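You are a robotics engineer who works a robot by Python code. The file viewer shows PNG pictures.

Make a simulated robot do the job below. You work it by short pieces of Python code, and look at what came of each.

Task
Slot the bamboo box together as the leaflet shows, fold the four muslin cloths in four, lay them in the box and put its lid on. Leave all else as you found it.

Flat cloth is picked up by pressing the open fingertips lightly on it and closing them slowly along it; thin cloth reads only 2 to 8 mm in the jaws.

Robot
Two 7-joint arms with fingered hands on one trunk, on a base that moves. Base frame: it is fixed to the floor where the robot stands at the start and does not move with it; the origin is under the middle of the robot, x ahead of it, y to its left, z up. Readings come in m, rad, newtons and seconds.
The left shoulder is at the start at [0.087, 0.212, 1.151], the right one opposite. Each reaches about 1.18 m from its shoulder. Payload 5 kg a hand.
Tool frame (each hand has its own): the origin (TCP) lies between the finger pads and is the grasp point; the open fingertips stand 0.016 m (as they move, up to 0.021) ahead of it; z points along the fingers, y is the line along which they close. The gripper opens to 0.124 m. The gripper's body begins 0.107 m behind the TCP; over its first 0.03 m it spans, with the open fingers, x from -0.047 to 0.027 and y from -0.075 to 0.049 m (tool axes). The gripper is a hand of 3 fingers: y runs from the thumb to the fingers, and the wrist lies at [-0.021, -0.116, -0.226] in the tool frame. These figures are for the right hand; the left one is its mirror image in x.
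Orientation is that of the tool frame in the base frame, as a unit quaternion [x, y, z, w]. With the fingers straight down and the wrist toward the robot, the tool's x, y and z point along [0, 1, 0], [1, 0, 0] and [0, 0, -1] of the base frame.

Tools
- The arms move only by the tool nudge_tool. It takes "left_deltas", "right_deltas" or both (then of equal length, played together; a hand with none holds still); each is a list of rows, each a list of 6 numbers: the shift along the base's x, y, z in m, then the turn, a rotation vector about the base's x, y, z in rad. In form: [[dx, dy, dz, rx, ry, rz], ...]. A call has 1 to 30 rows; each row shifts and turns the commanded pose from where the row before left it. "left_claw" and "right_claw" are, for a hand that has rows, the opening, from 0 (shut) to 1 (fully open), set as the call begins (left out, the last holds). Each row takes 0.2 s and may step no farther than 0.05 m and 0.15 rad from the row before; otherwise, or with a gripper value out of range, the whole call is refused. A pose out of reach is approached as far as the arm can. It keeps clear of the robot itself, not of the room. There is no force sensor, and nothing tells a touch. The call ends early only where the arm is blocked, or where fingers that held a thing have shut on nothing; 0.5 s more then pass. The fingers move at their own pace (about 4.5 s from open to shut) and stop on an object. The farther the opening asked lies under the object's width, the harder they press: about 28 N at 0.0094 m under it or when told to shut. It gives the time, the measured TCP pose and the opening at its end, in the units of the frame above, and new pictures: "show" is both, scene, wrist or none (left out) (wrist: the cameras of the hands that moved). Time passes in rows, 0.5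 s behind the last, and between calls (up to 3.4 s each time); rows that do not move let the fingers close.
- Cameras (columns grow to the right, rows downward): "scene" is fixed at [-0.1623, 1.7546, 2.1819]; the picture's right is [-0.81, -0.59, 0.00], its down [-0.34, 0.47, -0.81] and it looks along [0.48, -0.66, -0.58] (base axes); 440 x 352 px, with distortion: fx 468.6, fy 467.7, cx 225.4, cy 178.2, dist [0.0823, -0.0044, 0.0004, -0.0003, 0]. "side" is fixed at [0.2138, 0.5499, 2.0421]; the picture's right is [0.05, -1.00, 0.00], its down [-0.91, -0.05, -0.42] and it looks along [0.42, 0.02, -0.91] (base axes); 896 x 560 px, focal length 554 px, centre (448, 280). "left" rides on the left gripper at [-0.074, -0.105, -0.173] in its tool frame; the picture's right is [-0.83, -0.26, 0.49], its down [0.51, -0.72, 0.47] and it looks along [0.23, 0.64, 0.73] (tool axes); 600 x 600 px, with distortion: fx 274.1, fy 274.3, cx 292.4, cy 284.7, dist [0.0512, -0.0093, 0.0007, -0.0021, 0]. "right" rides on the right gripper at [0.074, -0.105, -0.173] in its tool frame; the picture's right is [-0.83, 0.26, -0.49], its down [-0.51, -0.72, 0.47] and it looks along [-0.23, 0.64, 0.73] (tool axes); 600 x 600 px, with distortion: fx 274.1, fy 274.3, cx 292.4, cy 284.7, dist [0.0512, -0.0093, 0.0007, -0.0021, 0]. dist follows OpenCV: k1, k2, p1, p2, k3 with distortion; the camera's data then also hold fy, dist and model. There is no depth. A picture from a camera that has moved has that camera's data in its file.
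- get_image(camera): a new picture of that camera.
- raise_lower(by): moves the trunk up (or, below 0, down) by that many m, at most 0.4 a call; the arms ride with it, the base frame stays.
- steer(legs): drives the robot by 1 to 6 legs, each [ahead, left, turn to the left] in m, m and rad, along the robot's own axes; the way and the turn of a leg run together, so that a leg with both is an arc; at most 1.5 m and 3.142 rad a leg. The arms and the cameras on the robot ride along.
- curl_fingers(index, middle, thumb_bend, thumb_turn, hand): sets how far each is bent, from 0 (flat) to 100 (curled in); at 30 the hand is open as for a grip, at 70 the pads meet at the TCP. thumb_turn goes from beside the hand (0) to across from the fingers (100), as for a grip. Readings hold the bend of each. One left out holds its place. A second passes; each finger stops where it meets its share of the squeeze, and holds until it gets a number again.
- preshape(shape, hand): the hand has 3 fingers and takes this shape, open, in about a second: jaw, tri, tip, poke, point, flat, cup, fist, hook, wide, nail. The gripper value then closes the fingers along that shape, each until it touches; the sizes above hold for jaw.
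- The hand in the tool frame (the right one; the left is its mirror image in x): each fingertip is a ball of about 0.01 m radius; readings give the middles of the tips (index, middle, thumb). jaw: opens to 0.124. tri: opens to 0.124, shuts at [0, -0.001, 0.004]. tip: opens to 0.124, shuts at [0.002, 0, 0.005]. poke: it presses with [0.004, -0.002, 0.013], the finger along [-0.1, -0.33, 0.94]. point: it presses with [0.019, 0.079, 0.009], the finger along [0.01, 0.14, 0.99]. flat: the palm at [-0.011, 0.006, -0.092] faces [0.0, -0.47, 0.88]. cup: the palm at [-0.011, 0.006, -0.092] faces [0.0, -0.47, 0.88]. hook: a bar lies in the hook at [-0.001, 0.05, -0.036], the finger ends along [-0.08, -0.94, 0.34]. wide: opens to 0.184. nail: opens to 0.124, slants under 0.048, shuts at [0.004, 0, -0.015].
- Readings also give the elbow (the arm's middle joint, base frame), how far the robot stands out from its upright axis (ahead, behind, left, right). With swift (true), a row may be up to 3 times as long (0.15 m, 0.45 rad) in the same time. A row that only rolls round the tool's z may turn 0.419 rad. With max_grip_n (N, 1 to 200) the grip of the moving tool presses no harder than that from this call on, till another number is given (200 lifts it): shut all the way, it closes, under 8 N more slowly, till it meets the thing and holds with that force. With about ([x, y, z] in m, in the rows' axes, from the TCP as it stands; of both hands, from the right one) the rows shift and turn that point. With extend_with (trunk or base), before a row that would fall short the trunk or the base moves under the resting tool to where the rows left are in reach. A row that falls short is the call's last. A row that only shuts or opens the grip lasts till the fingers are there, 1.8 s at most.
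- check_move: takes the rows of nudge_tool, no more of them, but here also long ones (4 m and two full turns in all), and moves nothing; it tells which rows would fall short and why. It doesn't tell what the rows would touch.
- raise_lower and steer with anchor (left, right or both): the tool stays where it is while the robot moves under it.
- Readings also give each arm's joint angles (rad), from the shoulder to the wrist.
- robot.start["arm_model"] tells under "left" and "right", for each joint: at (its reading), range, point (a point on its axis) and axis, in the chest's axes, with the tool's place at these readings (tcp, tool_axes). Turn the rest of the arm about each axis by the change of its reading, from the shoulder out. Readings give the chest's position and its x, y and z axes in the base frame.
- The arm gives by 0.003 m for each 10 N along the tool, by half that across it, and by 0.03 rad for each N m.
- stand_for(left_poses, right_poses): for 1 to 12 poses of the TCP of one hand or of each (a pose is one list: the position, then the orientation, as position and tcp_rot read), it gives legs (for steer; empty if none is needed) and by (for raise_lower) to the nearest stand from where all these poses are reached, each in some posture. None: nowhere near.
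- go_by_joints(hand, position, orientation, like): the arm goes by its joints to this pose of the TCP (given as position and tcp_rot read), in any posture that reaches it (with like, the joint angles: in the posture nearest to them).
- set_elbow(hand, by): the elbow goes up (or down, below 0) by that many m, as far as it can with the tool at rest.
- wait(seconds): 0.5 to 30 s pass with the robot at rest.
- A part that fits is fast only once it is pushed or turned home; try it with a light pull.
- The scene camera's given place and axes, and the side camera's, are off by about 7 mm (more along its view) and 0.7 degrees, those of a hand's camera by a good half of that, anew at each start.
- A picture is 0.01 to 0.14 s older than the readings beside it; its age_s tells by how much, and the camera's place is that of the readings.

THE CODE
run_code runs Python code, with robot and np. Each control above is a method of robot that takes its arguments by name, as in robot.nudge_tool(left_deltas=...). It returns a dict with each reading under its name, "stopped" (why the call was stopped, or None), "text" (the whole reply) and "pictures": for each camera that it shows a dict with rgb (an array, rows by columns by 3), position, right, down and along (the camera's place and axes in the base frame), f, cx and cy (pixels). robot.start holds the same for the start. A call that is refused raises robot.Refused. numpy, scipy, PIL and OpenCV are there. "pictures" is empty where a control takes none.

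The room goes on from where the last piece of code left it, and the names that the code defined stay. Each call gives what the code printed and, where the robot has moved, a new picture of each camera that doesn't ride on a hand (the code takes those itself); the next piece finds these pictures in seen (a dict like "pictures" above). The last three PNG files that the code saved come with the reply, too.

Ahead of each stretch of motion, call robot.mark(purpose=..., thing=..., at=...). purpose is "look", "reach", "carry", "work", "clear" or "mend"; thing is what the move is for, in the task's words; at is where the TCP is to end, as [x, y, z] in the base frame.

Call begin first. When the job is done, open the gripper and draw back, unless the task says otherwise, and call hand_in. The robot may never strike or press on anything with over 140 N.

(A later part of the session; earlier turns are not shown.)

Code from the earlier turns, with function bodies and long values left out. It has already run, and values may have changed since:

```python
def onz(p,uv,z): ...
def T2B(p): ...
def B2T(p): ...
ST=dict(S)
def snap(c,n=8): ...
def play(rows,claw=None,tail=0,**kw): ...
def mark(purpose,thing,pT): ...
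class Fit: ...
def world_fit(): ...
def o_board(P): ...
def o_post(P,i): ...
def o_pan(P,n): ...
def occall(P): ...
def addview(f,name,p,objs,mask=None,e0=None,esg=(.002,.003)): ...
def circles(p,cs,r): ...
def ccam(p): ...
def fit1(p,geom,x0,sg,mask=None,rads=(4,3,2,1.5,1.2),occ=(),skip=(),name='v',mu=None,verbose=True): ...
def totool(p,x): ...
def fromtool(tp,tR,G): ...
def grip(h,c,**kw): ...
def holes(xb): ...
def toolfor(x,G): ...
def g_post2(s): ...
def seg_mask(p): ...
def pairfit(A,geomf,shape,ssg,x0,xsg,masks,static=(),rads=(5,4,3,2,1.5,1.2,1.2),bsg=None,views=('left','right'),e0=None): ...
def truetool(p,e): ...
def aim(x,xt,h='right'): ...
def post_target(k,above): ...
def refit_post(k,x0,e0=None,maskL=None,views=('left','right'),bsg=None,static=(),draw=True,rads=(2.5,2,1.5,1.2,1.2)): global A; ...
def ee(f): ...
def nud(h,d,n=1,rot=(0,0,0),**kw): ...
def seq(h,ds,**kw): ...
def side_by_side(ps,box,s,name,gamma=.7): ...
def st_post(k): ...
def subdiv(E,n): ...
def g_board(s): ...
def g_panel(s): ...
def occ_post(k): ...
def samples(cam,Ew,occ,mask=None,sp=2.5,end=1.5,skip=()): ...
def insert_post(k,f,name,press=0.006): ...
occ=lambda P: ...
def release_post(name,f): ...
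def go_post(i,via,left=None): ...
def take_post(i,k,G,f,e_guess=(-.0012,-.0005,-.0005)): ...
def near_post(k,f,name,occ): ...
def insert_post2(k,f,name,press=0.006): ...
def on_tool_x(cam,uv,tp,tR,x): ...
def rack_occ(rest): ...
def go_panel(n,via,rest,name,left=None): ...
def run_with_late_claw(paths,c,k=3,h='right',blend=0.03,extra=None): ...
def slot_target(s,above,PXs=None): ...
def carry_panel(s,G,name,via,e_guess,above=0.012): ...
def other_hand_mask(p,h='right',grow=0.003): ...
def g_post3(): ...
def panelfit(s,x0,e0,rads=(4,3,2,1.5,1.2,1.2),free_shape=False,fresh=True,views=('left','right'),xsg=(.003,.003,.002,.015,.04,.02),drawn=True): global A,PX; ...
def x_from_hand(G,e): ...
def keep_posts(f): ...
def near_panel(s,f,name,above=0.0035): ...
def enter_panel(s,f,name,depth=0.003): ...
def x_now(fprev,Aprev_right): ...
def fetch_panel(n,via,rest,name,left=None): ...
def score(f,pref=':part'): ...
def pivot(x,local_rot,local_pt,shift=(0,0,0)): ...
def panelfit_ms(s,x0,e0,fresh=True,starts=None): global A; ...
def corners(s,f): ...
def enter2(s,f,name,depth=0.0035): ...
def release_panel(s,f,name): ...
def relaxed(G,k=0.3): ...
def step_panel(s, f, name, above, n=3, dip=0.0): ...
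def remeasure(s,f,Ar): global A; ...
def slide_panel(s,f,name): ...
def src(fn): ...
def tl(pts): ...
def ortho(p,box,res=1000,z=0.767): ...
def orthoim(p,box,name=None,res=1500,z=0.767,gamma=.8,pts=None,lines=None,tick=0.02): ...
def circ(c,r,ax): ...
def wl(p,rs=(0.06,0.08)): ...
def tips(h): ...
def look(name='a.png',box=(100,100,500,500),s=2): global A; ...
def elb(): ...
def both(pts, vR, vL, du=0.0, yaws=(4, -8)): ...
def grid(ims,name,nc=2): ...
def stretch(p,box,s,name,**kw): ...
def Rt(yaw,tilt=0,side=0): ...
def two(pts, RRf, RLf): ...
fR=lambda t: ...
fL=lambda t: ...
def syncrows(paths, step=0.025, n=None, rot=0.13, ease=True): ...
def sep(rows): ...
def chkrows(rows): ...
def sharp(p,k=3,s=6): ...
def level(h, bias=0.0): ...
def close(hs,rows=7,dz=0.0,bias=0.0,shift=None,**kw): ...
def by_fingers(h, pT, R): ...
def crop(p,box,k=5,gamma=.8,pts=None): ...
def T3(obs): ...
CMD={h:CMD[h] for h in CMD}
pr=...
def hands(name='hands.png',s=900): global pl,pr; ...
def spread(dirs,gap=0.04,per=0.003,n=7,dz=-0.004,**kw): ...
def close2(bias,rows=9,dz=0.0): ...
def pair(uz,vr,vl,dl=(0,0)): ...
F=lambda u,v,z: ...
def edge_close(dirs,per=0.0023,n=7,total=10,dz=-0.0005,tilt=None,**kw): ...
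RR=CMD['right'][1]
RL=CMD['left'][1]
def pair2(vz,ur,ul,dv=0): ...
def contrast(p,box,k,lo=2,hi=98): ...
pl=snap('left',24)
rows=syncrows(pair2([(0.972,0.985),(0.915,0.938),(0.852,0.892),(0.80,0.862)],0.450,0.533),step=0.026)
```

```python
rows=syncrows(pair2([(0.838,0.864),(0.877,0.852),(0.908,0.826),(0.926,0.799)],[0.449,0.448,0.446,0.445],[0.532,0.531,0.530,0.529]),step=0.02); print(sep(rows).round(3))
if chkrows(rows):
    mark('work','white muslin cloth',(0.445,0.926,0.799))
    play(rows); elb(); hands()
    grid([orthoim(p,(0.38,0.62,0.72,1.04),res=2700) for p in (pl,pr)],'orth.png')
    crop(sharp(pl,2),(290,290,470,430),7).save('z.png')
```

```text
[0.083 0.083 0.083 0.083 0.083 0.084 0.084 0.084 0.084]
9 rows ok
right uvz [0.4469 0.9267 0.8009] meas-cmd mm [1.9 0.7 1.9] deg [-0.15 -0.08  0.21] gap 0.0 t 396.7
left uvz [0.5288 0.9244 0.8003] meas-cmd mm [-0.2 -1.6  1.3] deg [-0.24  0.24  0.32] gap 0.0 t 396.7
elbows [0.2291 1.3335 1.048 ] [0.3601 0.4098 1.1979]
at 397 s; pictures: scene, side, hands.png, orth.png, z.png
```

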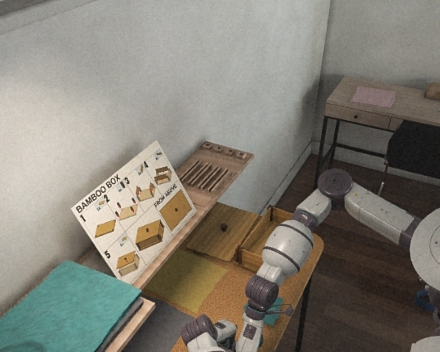

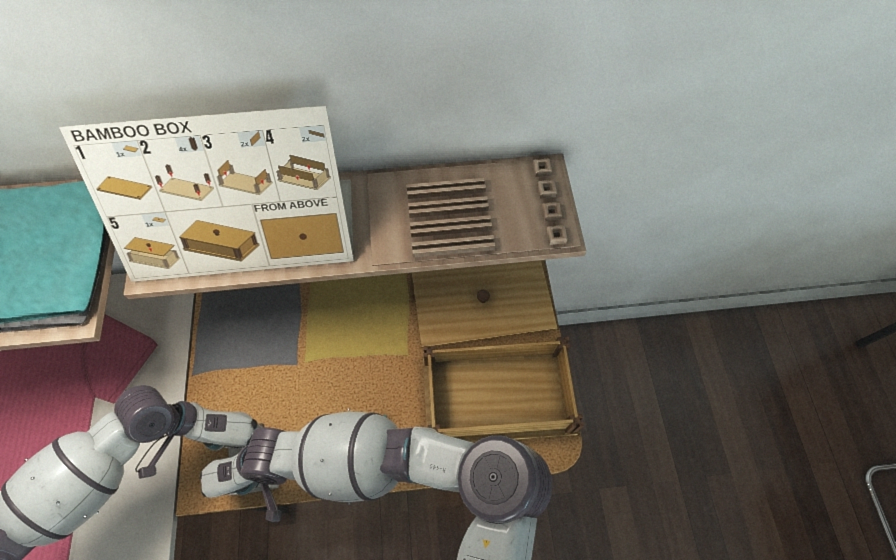

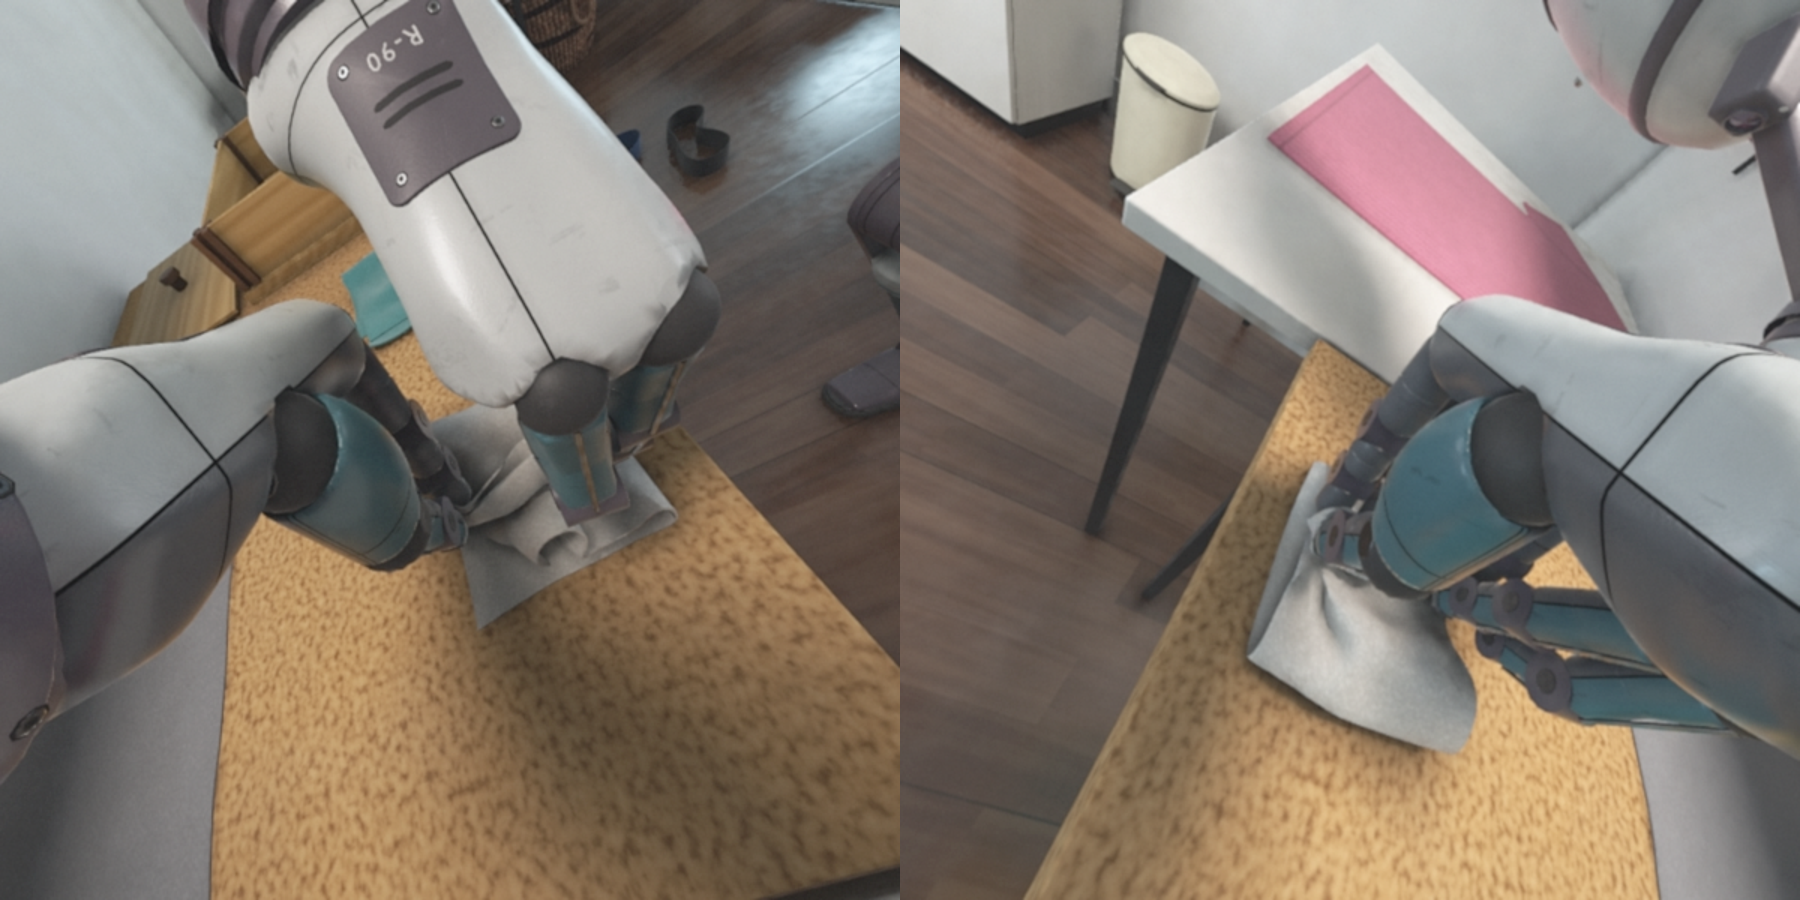

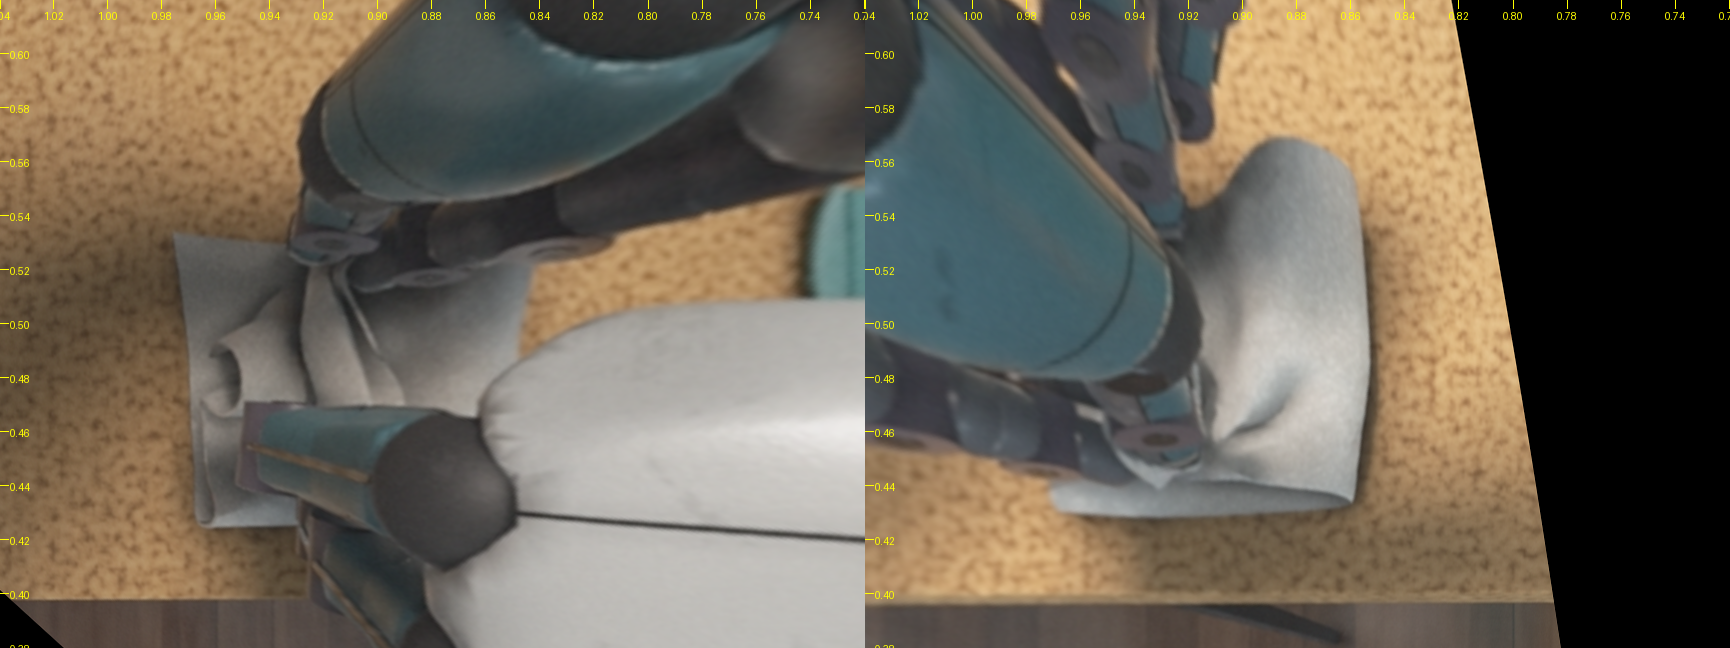

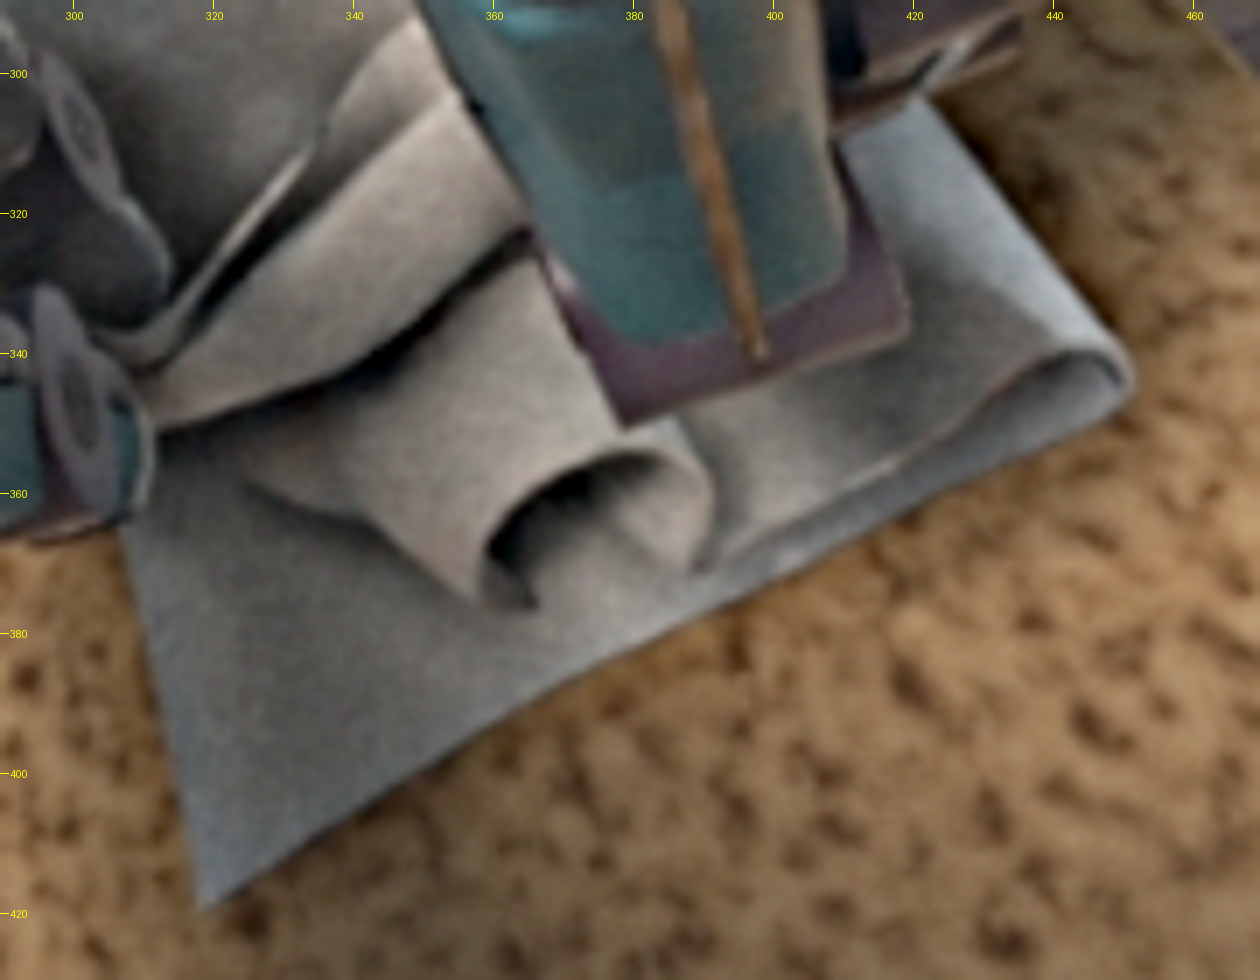

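```python
# arch measurements for later, from the left camera
for uv in [(366,376),(358,370),(380,355),(389,371),(318.5,419),(451,345)]:
    print(uv,[B2T(onz(ccam(pl),np.array([uv],float),z)[0]).round(3).tolist() for z in (0.768,0.778,0.79)])
rows=syncrows(pair2([(0.905,0.832),(0.868,0.858),(0.82,0.853),(0.778,0.824),(0.754,0.796)],[0.446,0.447,0.448,0.448,0.448],[0.530,0.531,0.532,0.532,0.532]),step=0.03); print(sep(rows).round(3))
if chkrows(rows):
    mark('mend','white muslin cloth',(0.448,0.754,0.796))
    play(rows)
    spread({'right':(0,-1),'left':(0,-1)},gap=0.026,per=0.0025,n=5,dz=0)
    paths={'right':[((0.448,0.742,0.825),RR),((0.445,0.755,0.862),Rt(75)),((0.45,0.78,0.87),Rt(50))],
           'left':[((0.532,0.742,0.825),RL),((0.54,0.82,0.862),Rt(-75)),((0.50,0.965,0.85),Rt(-28))]}
    rows=syncrows(paths,step=0.04); print(sep(rows).round(3))
    if chkrows(rows): play(rows,claw={'right':0.044/0.124,'left':0.040/0.124})
    elb(); hands()
    grid([orthoim(p,(0.38,0.62,0.68,1.02),res=2600) for p in (pl,pr)],'orth.png')
```

```text
(366, 376) [[0.488, 0.963, 0.768], [0.487, 0.966, 0.778], [0.485, 0.969, 0.79]]
(358, 370) [[0.492, 0.956, 0.768], [0.49, 0.96, 0.778], [0.489, 0.964, 0.79]]
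(380, 355) [[0.472, 0.953, 0.768], [0.471, 0.956, 0.778], [0.471, 0.961, 0.79]]
(389, 371) [[0.471, 0.966, 0.768], [0.471, 0.969, 0.778], [0.47, 0.972, 0.79]]
(318.5, 419) [[0.533, 0.976, 0.768], [0.53, 0.978, 0.778], [0.526, 0.981, 0.79]]
(451, 345) [[0.426, 0.967, 0.768], [0.428, 0.97, 0.778], [0.43, 0.973, 0.79]]
[0.084 0.084 0.084 0.084 0.084 0.084 0.084 0.084 0.084]
9 rows ok
right uvz [0.45   0.7544 0.798 ] meas-cmd mm [2.  0.4 2. ] deg [-0.15 -0.08  0.21] gap 0.0 t 399.1
left uvz [0.5313 0.7529 0.7971] meas-cmd mm [-0.7 -1.1  1.1] deg [-0.23  0.35  0.2 ] gap 0.0 t 399.1
right uvz [0.4487 0.7412 0.797 ] meas-cmd mm [ 0.7 -0.3  1. ] deg [-0.14 -0.08  0.09] gap 0.025 t 400.5
left uvz [0.533  0.7405 0.7973] meas-cmd mm [ 1.  -1.   1.3] deg [-0.26  0.01  0.2 ] gap 0.0263 t 400.5
right [[0.4412, 0.7643, 0.7927], [0.4644, 0.763, 0.793], [0.4492, 0.718, 0.792]]
left [[0.5242, 0.717, 0.7919], [0.5499, 0.7171, 0.7923], [0.5324, 0.764, 0.7931]]
[0.084 0.084 0.095 0.114 0.127 0.14  0.152 0.164 0.175 0.185 0.19  0.193]
12 rows ok
right uvz [0.4511 0.7805 0.8709] meas-cmd mm [1.1 0.5 0.9] deg [0.1  0.21 0.2 ] gap 0.04 t 403.4
left uvz [0.5013 0.9648 0.8515] meas-cmd mm [ 1.3 -0.2  1.5] deg [-0.31 -0.15  0.25] gap 0.0374 t 403.4
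elbows [0.1517 1.3999 1.0889] [0.2797 0.2829 1.2609]
at 403 s; pictures: scene, side, hands.png, orth.png
```

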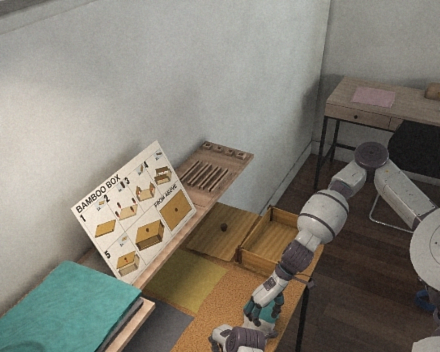

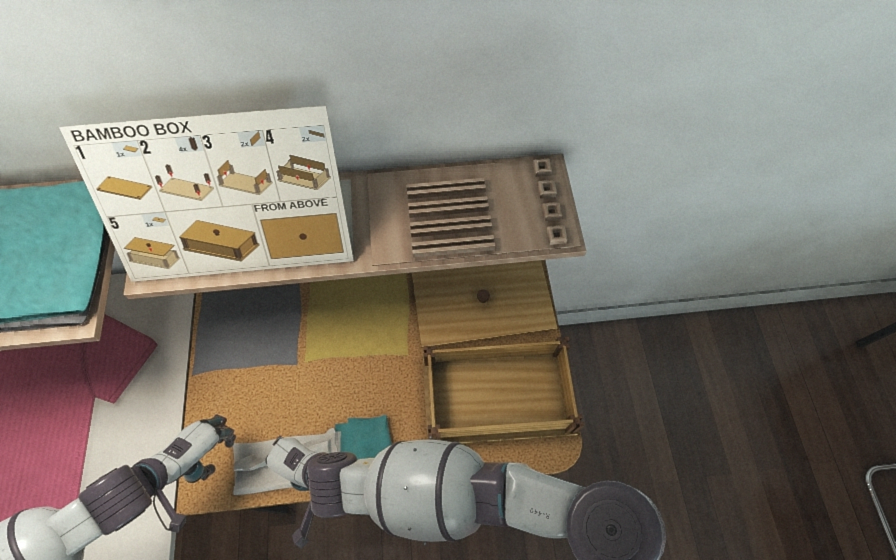

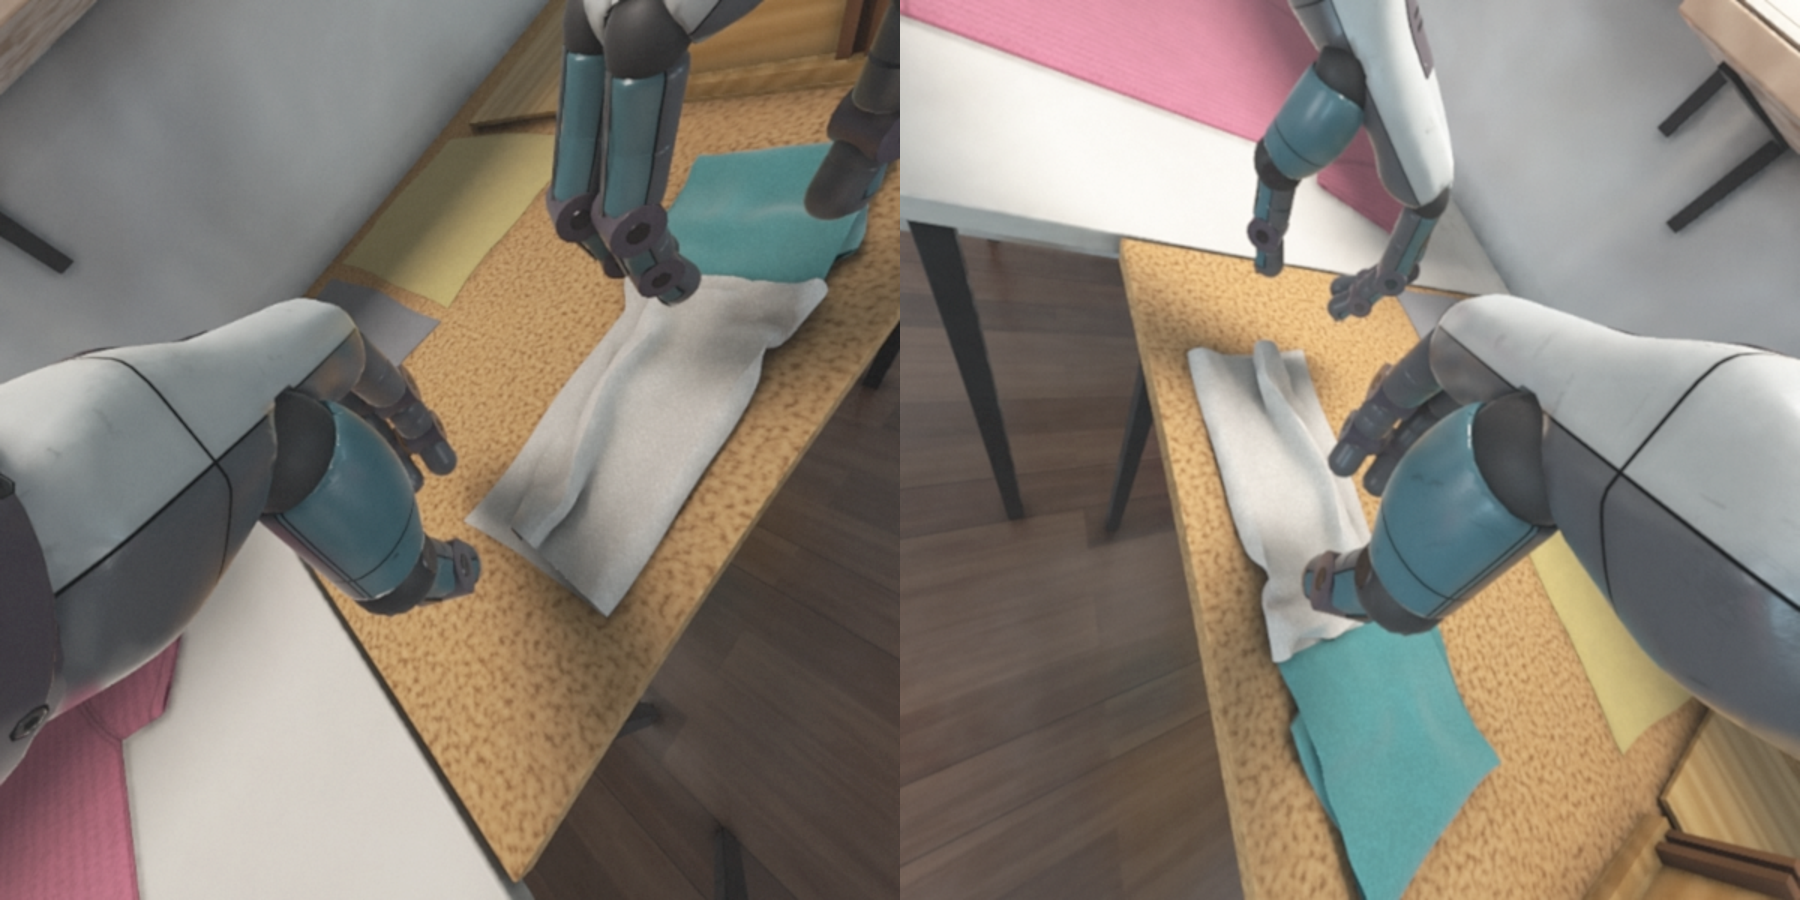

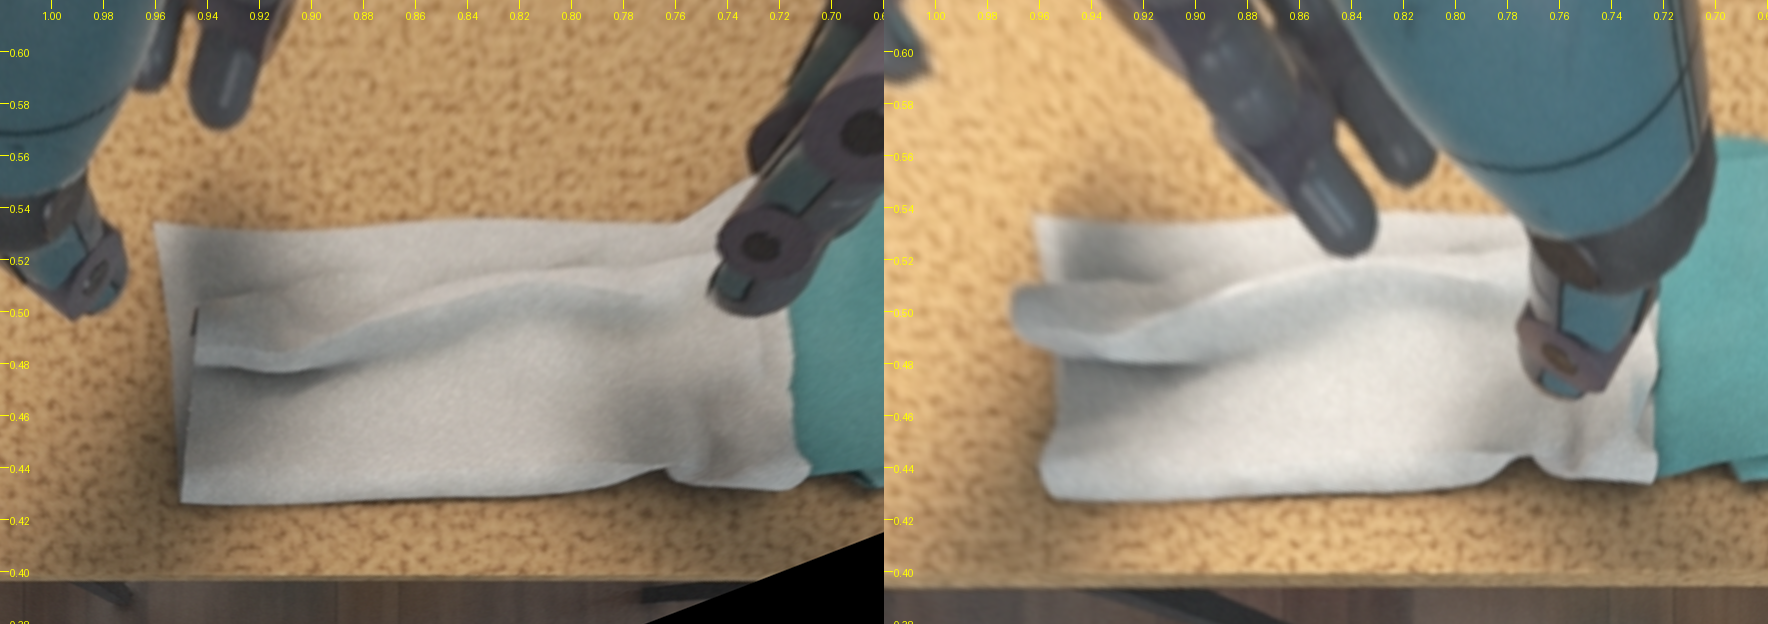

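```python
RL=Rt(-8,0.6)
mark('mend','white muslin cloth',(0.487,0.930,0.787))
rows=syncrows({'left':[((0.488,0.934,0.815),RL),((0.487,0.930,0.786),RL)]},step=0.025)
if chkrows(rows): play(rows,claw={'left':0.037/0.124})
print(tips('left').round(4).tolist())
pr0=snap('right')
play({'left':np.zeros((7,6))},claw={'left':0})
print(tips('left').round(4).tolist(),ST['left_bend'])
pr1=snap('right')
play(syncrows({'left':[((0.493,0.930,0.806),RL)]},n=2))
hands()
grid([crop(sharp(p,2),(170,170,320,320),4) for p in (pr0,pr1,pr)]+[crop(sharp(pl,2),(250,270,400,420),4)],'z.png')
```

```text
6 rows ok
left uvz [0.4875 0.9298 0.7877] meas-cmd mm [ 0.5 -0.2  1.7] deg [-0.11 -0.11  0.01] gap 0.0367 t 405.1
[[0.5141, 0.9189, 0.783], [0.517, 0.9421, 0.7829], [0.4575, 0.9335, 0.783]]
left uvz [0.4875 0.9294 0.7877] meas-cmd mm [ 0.5 -0.6  1.7] deg [-0.11 -0.11  0.01] gap 0.0 t 408.2
[[0.4926, 0.9205, 0.7817], [0.4895, 0.9449, 0.7831], [0.4754, 0.9311, 0.7832]] [69.0, 72.0, 70.0, 100.0]
left uvz [0.4933 0.9294 0.8076] meas-cmd mm [ 0.3 -0.6  1.6] deg [-0.27 -0.09  0.01] gap 0.0 t 409.0
at 409 s; pictures: scene, side, hands.png, z.png
```

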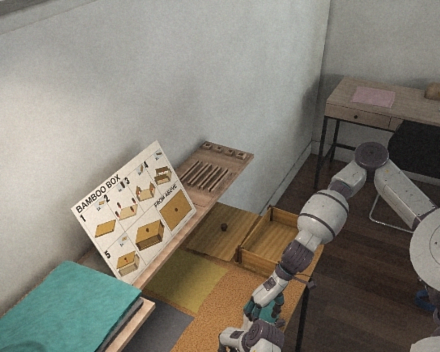

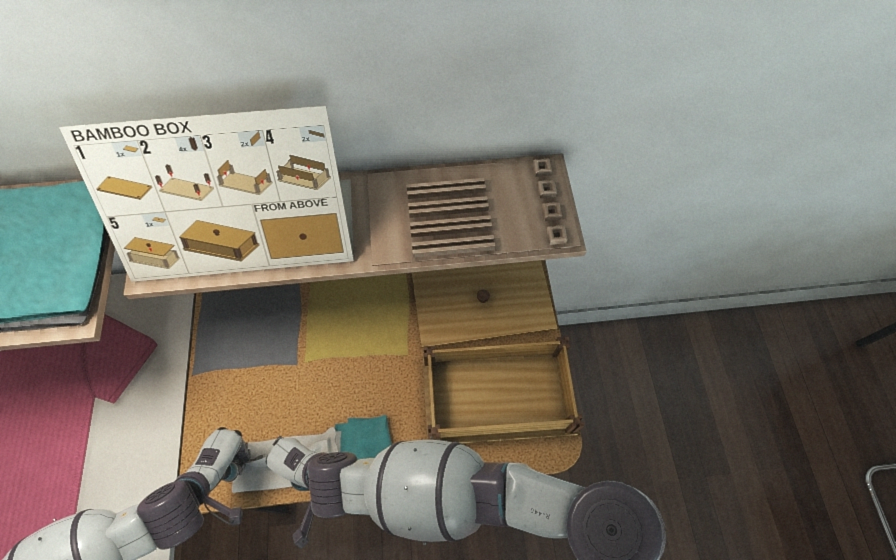

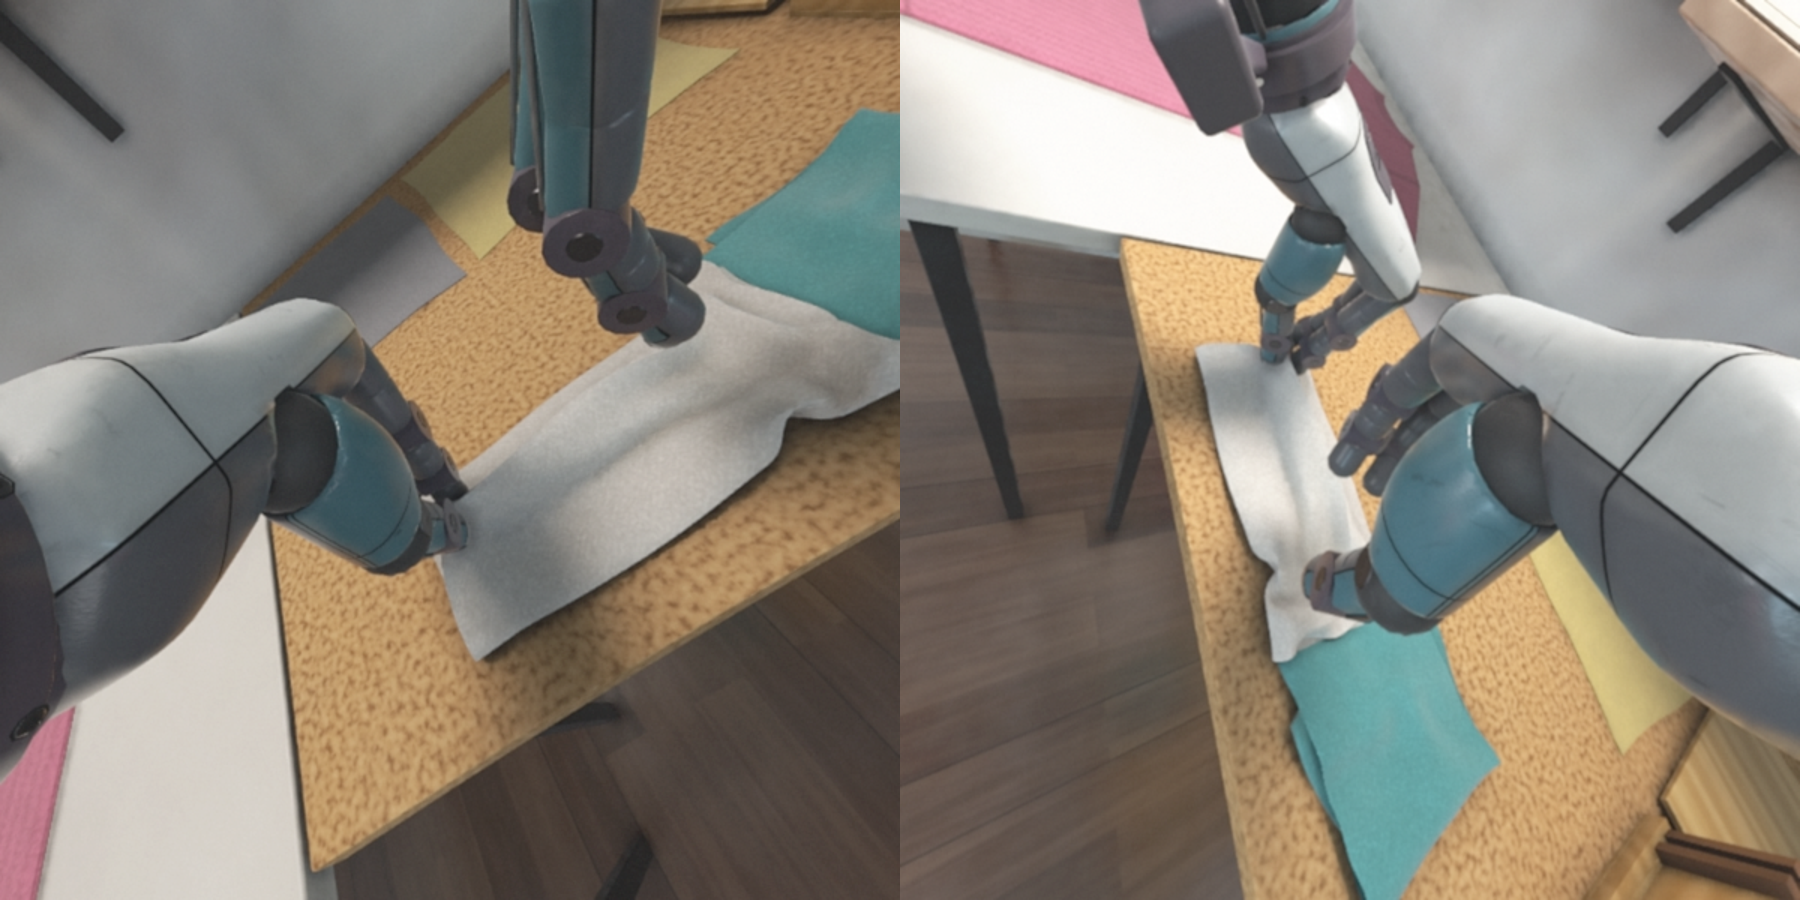

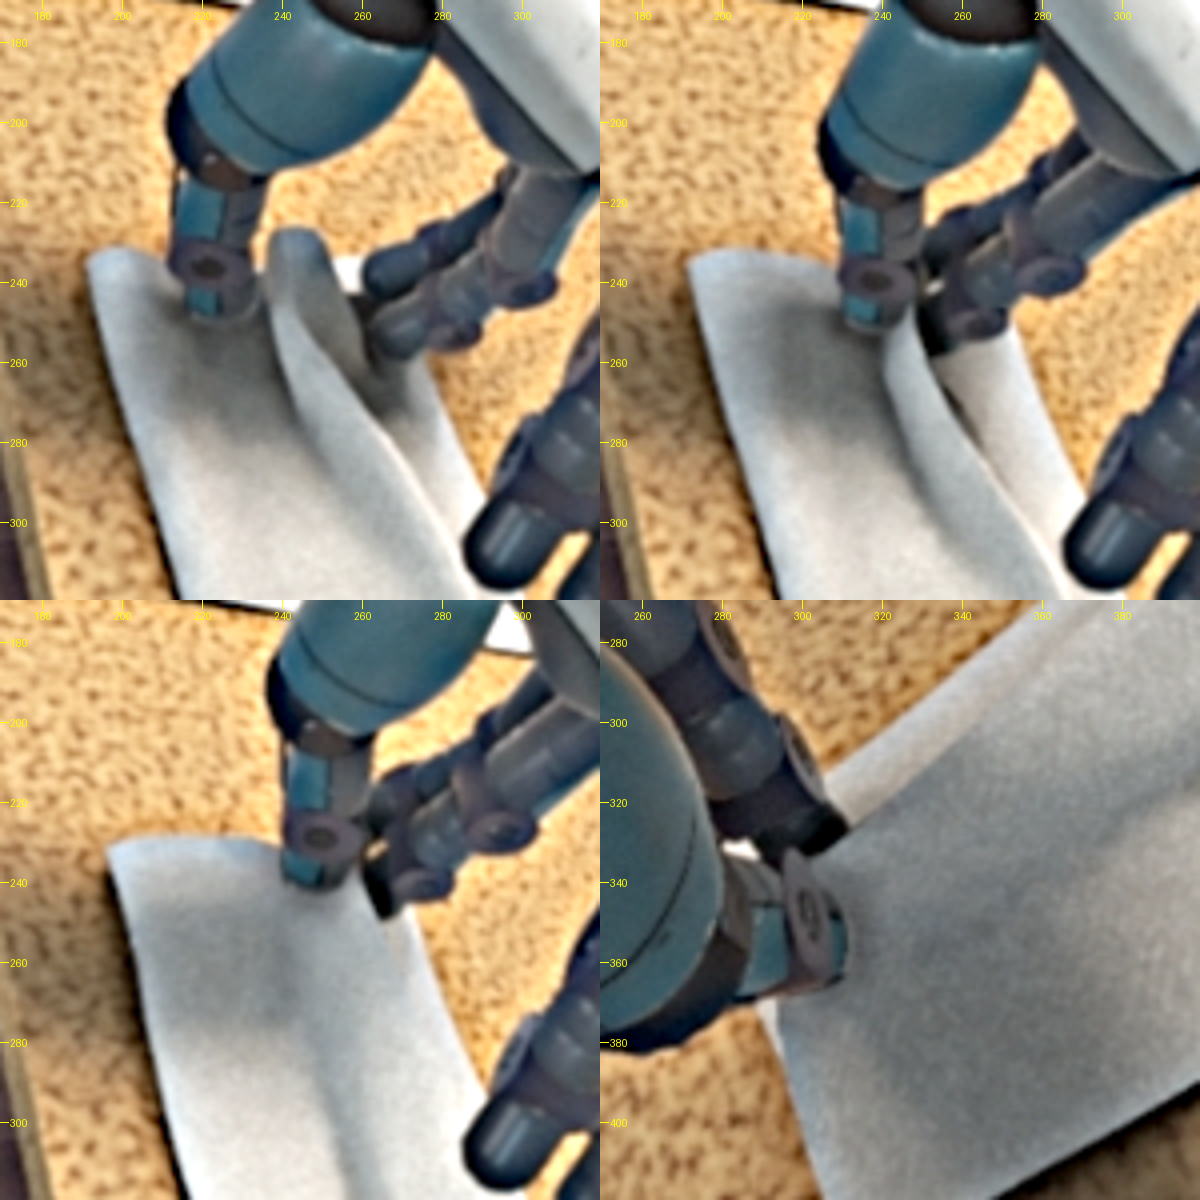

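```python
RS=Rt(-8,-6)
F=lambda u,v,z:(by_fingers('left',(u,v,z),RS),RS)
print(tips('left').round(4).tolist())
rows=syncrows({'left':[F(0.504,0.932,0.792),F(0.495,0.932,0.784),F(0.484,0.932,0.778),F(0.481,0.932,0.7745)]},step=0.008)
play(rows)
print(tips('left').round(4).tolist())
hands()
grid([crop(sharp(pr,2),(170,170,320,320),6),crop(sharp(pl,2),(250,270,400,420),6)],'z.png')
```

```text
[[0.4984, 0.9205, 0.8016], [0.4954, 0.9448, 0.8029], [0.4813, 0.931, 0.8031]]
left uvz [0.4798 0.928  0.784 ] meas-cmd mm [ 1.8 -0.6  3.9] deg [-0.24 -0.38  0.03] gap 0.0 t 411.0
[[0.4842, 0.9192, 0.7774], [0.4814, 0.9435, 0.7794], [0.4674, 0.9298, 0.7809]]
at 411 s; pictures: scene, side, hands.png, z.png
```

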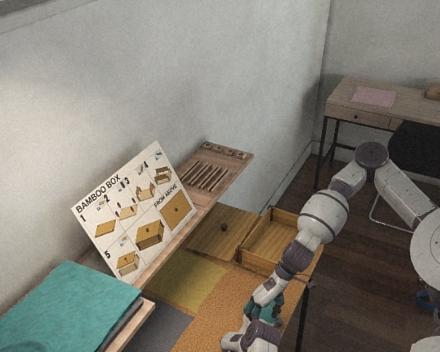

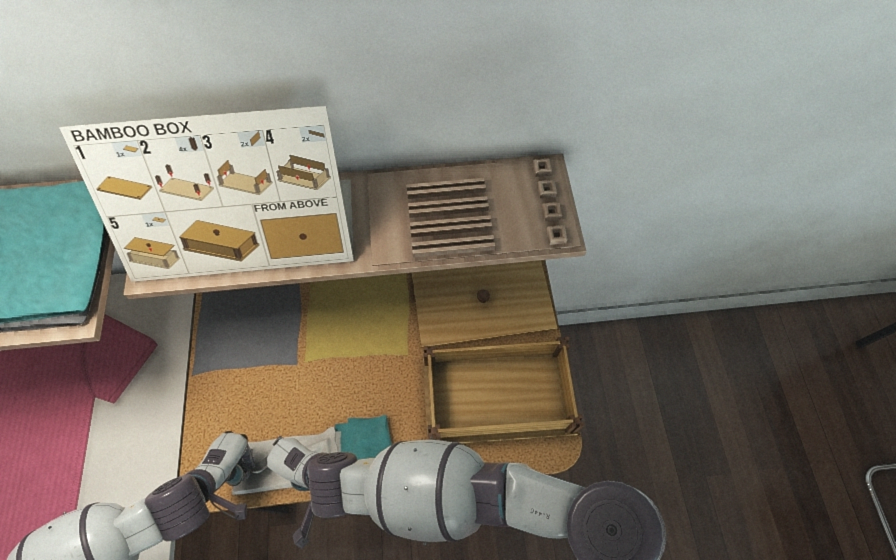

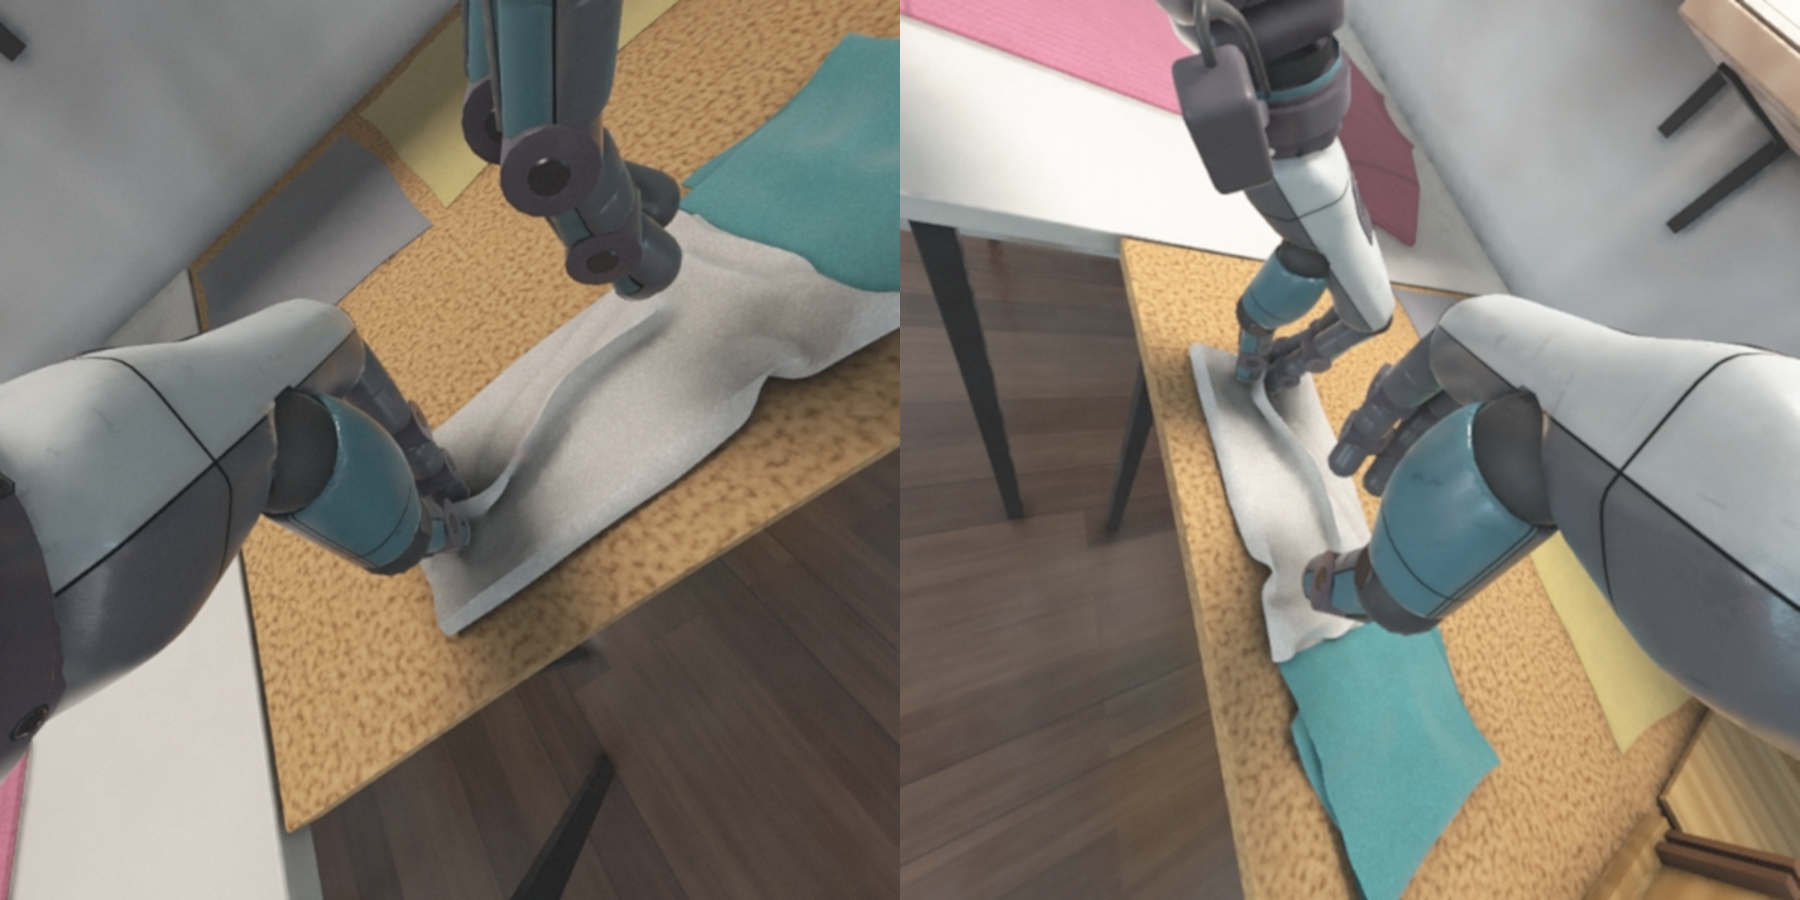

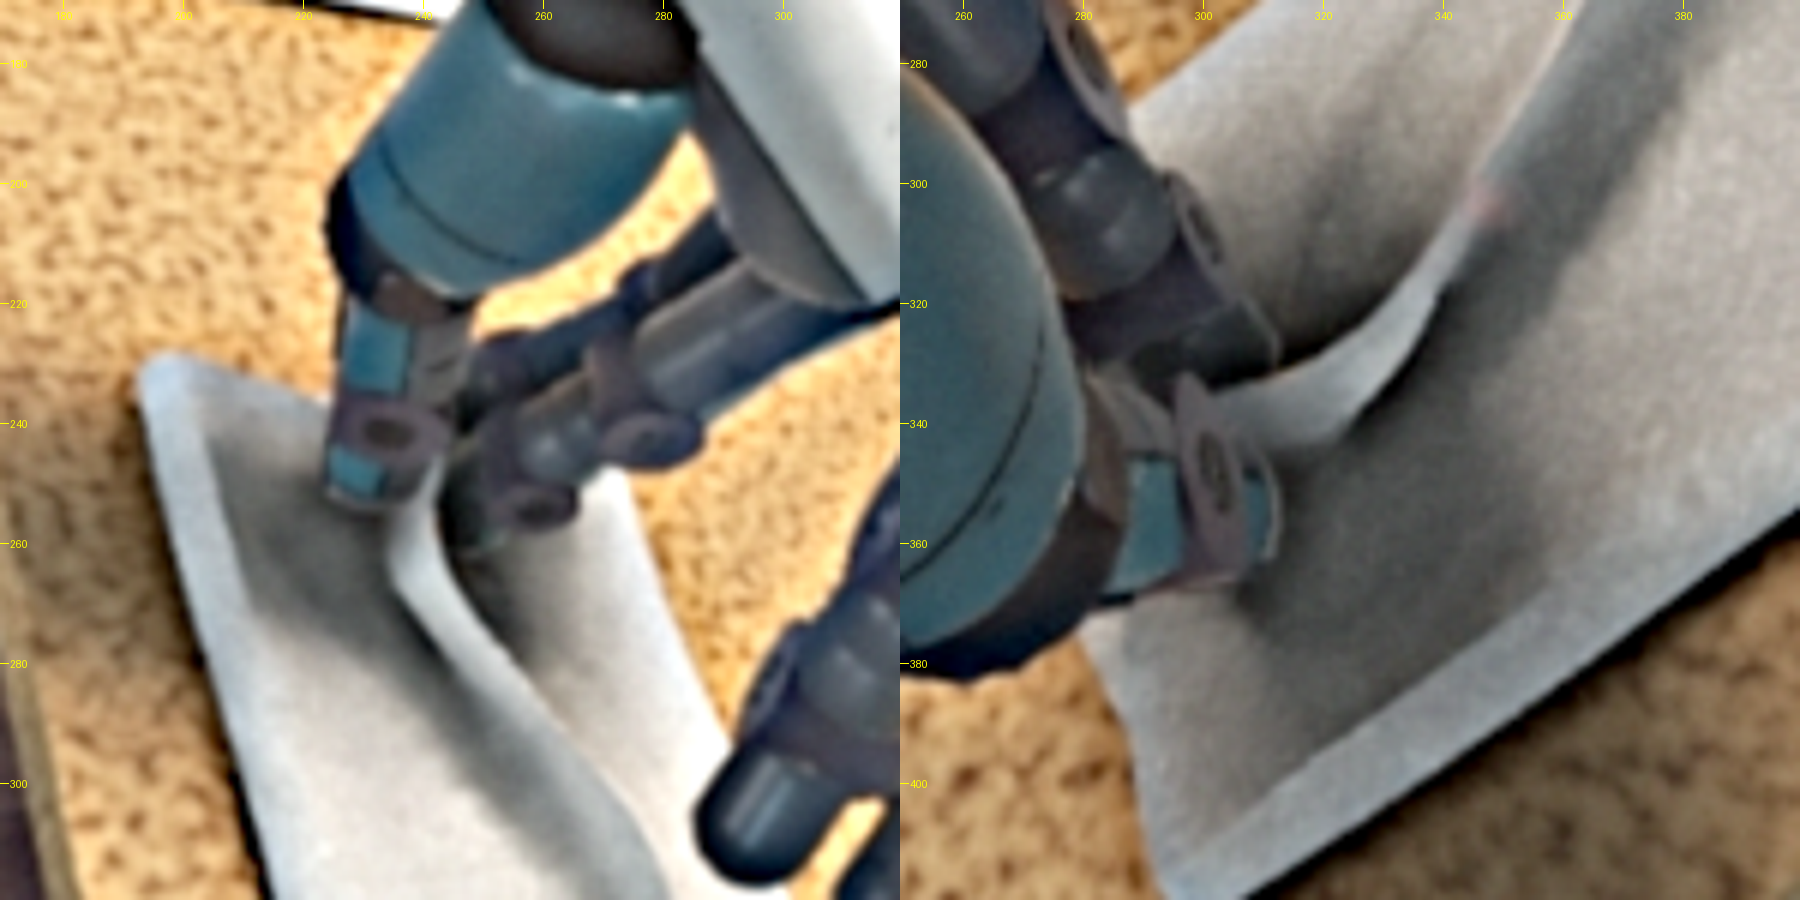

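```python
z=np.zeros((7,6)); z[0,3:]=-np.radians(3.0)*CMD['left'][1][:,0]; z[0,2]=-0.0008
z[1:,:3]+=T2B([0.0036,-0.0002,0])
play({'left':z},claw={'left':0.034/0.124})
print(tips('left').round(4).tolist())
pr1=snap('right'); pl1=snap('left')
grid([crop(sharp(pr1,2),(170,170,320,320),6),crop(sharp(pl1,2),(250,270,400,420),6)],'z.png')
```

```text
left uvz [0.5004 0.9267 0.7817] meas-cmd mm [ 0.7 -0.7  2.4] deg [-0.28  0.12 -0.06] gap 0.0335 t 412.9
[[0.5275, 0.9137, 0.776], [0.5278, 0.9388, 0.7747], [0.4741, 0.931, 0.7807]]
at 413 s; pictures: scene, side, z.png
```

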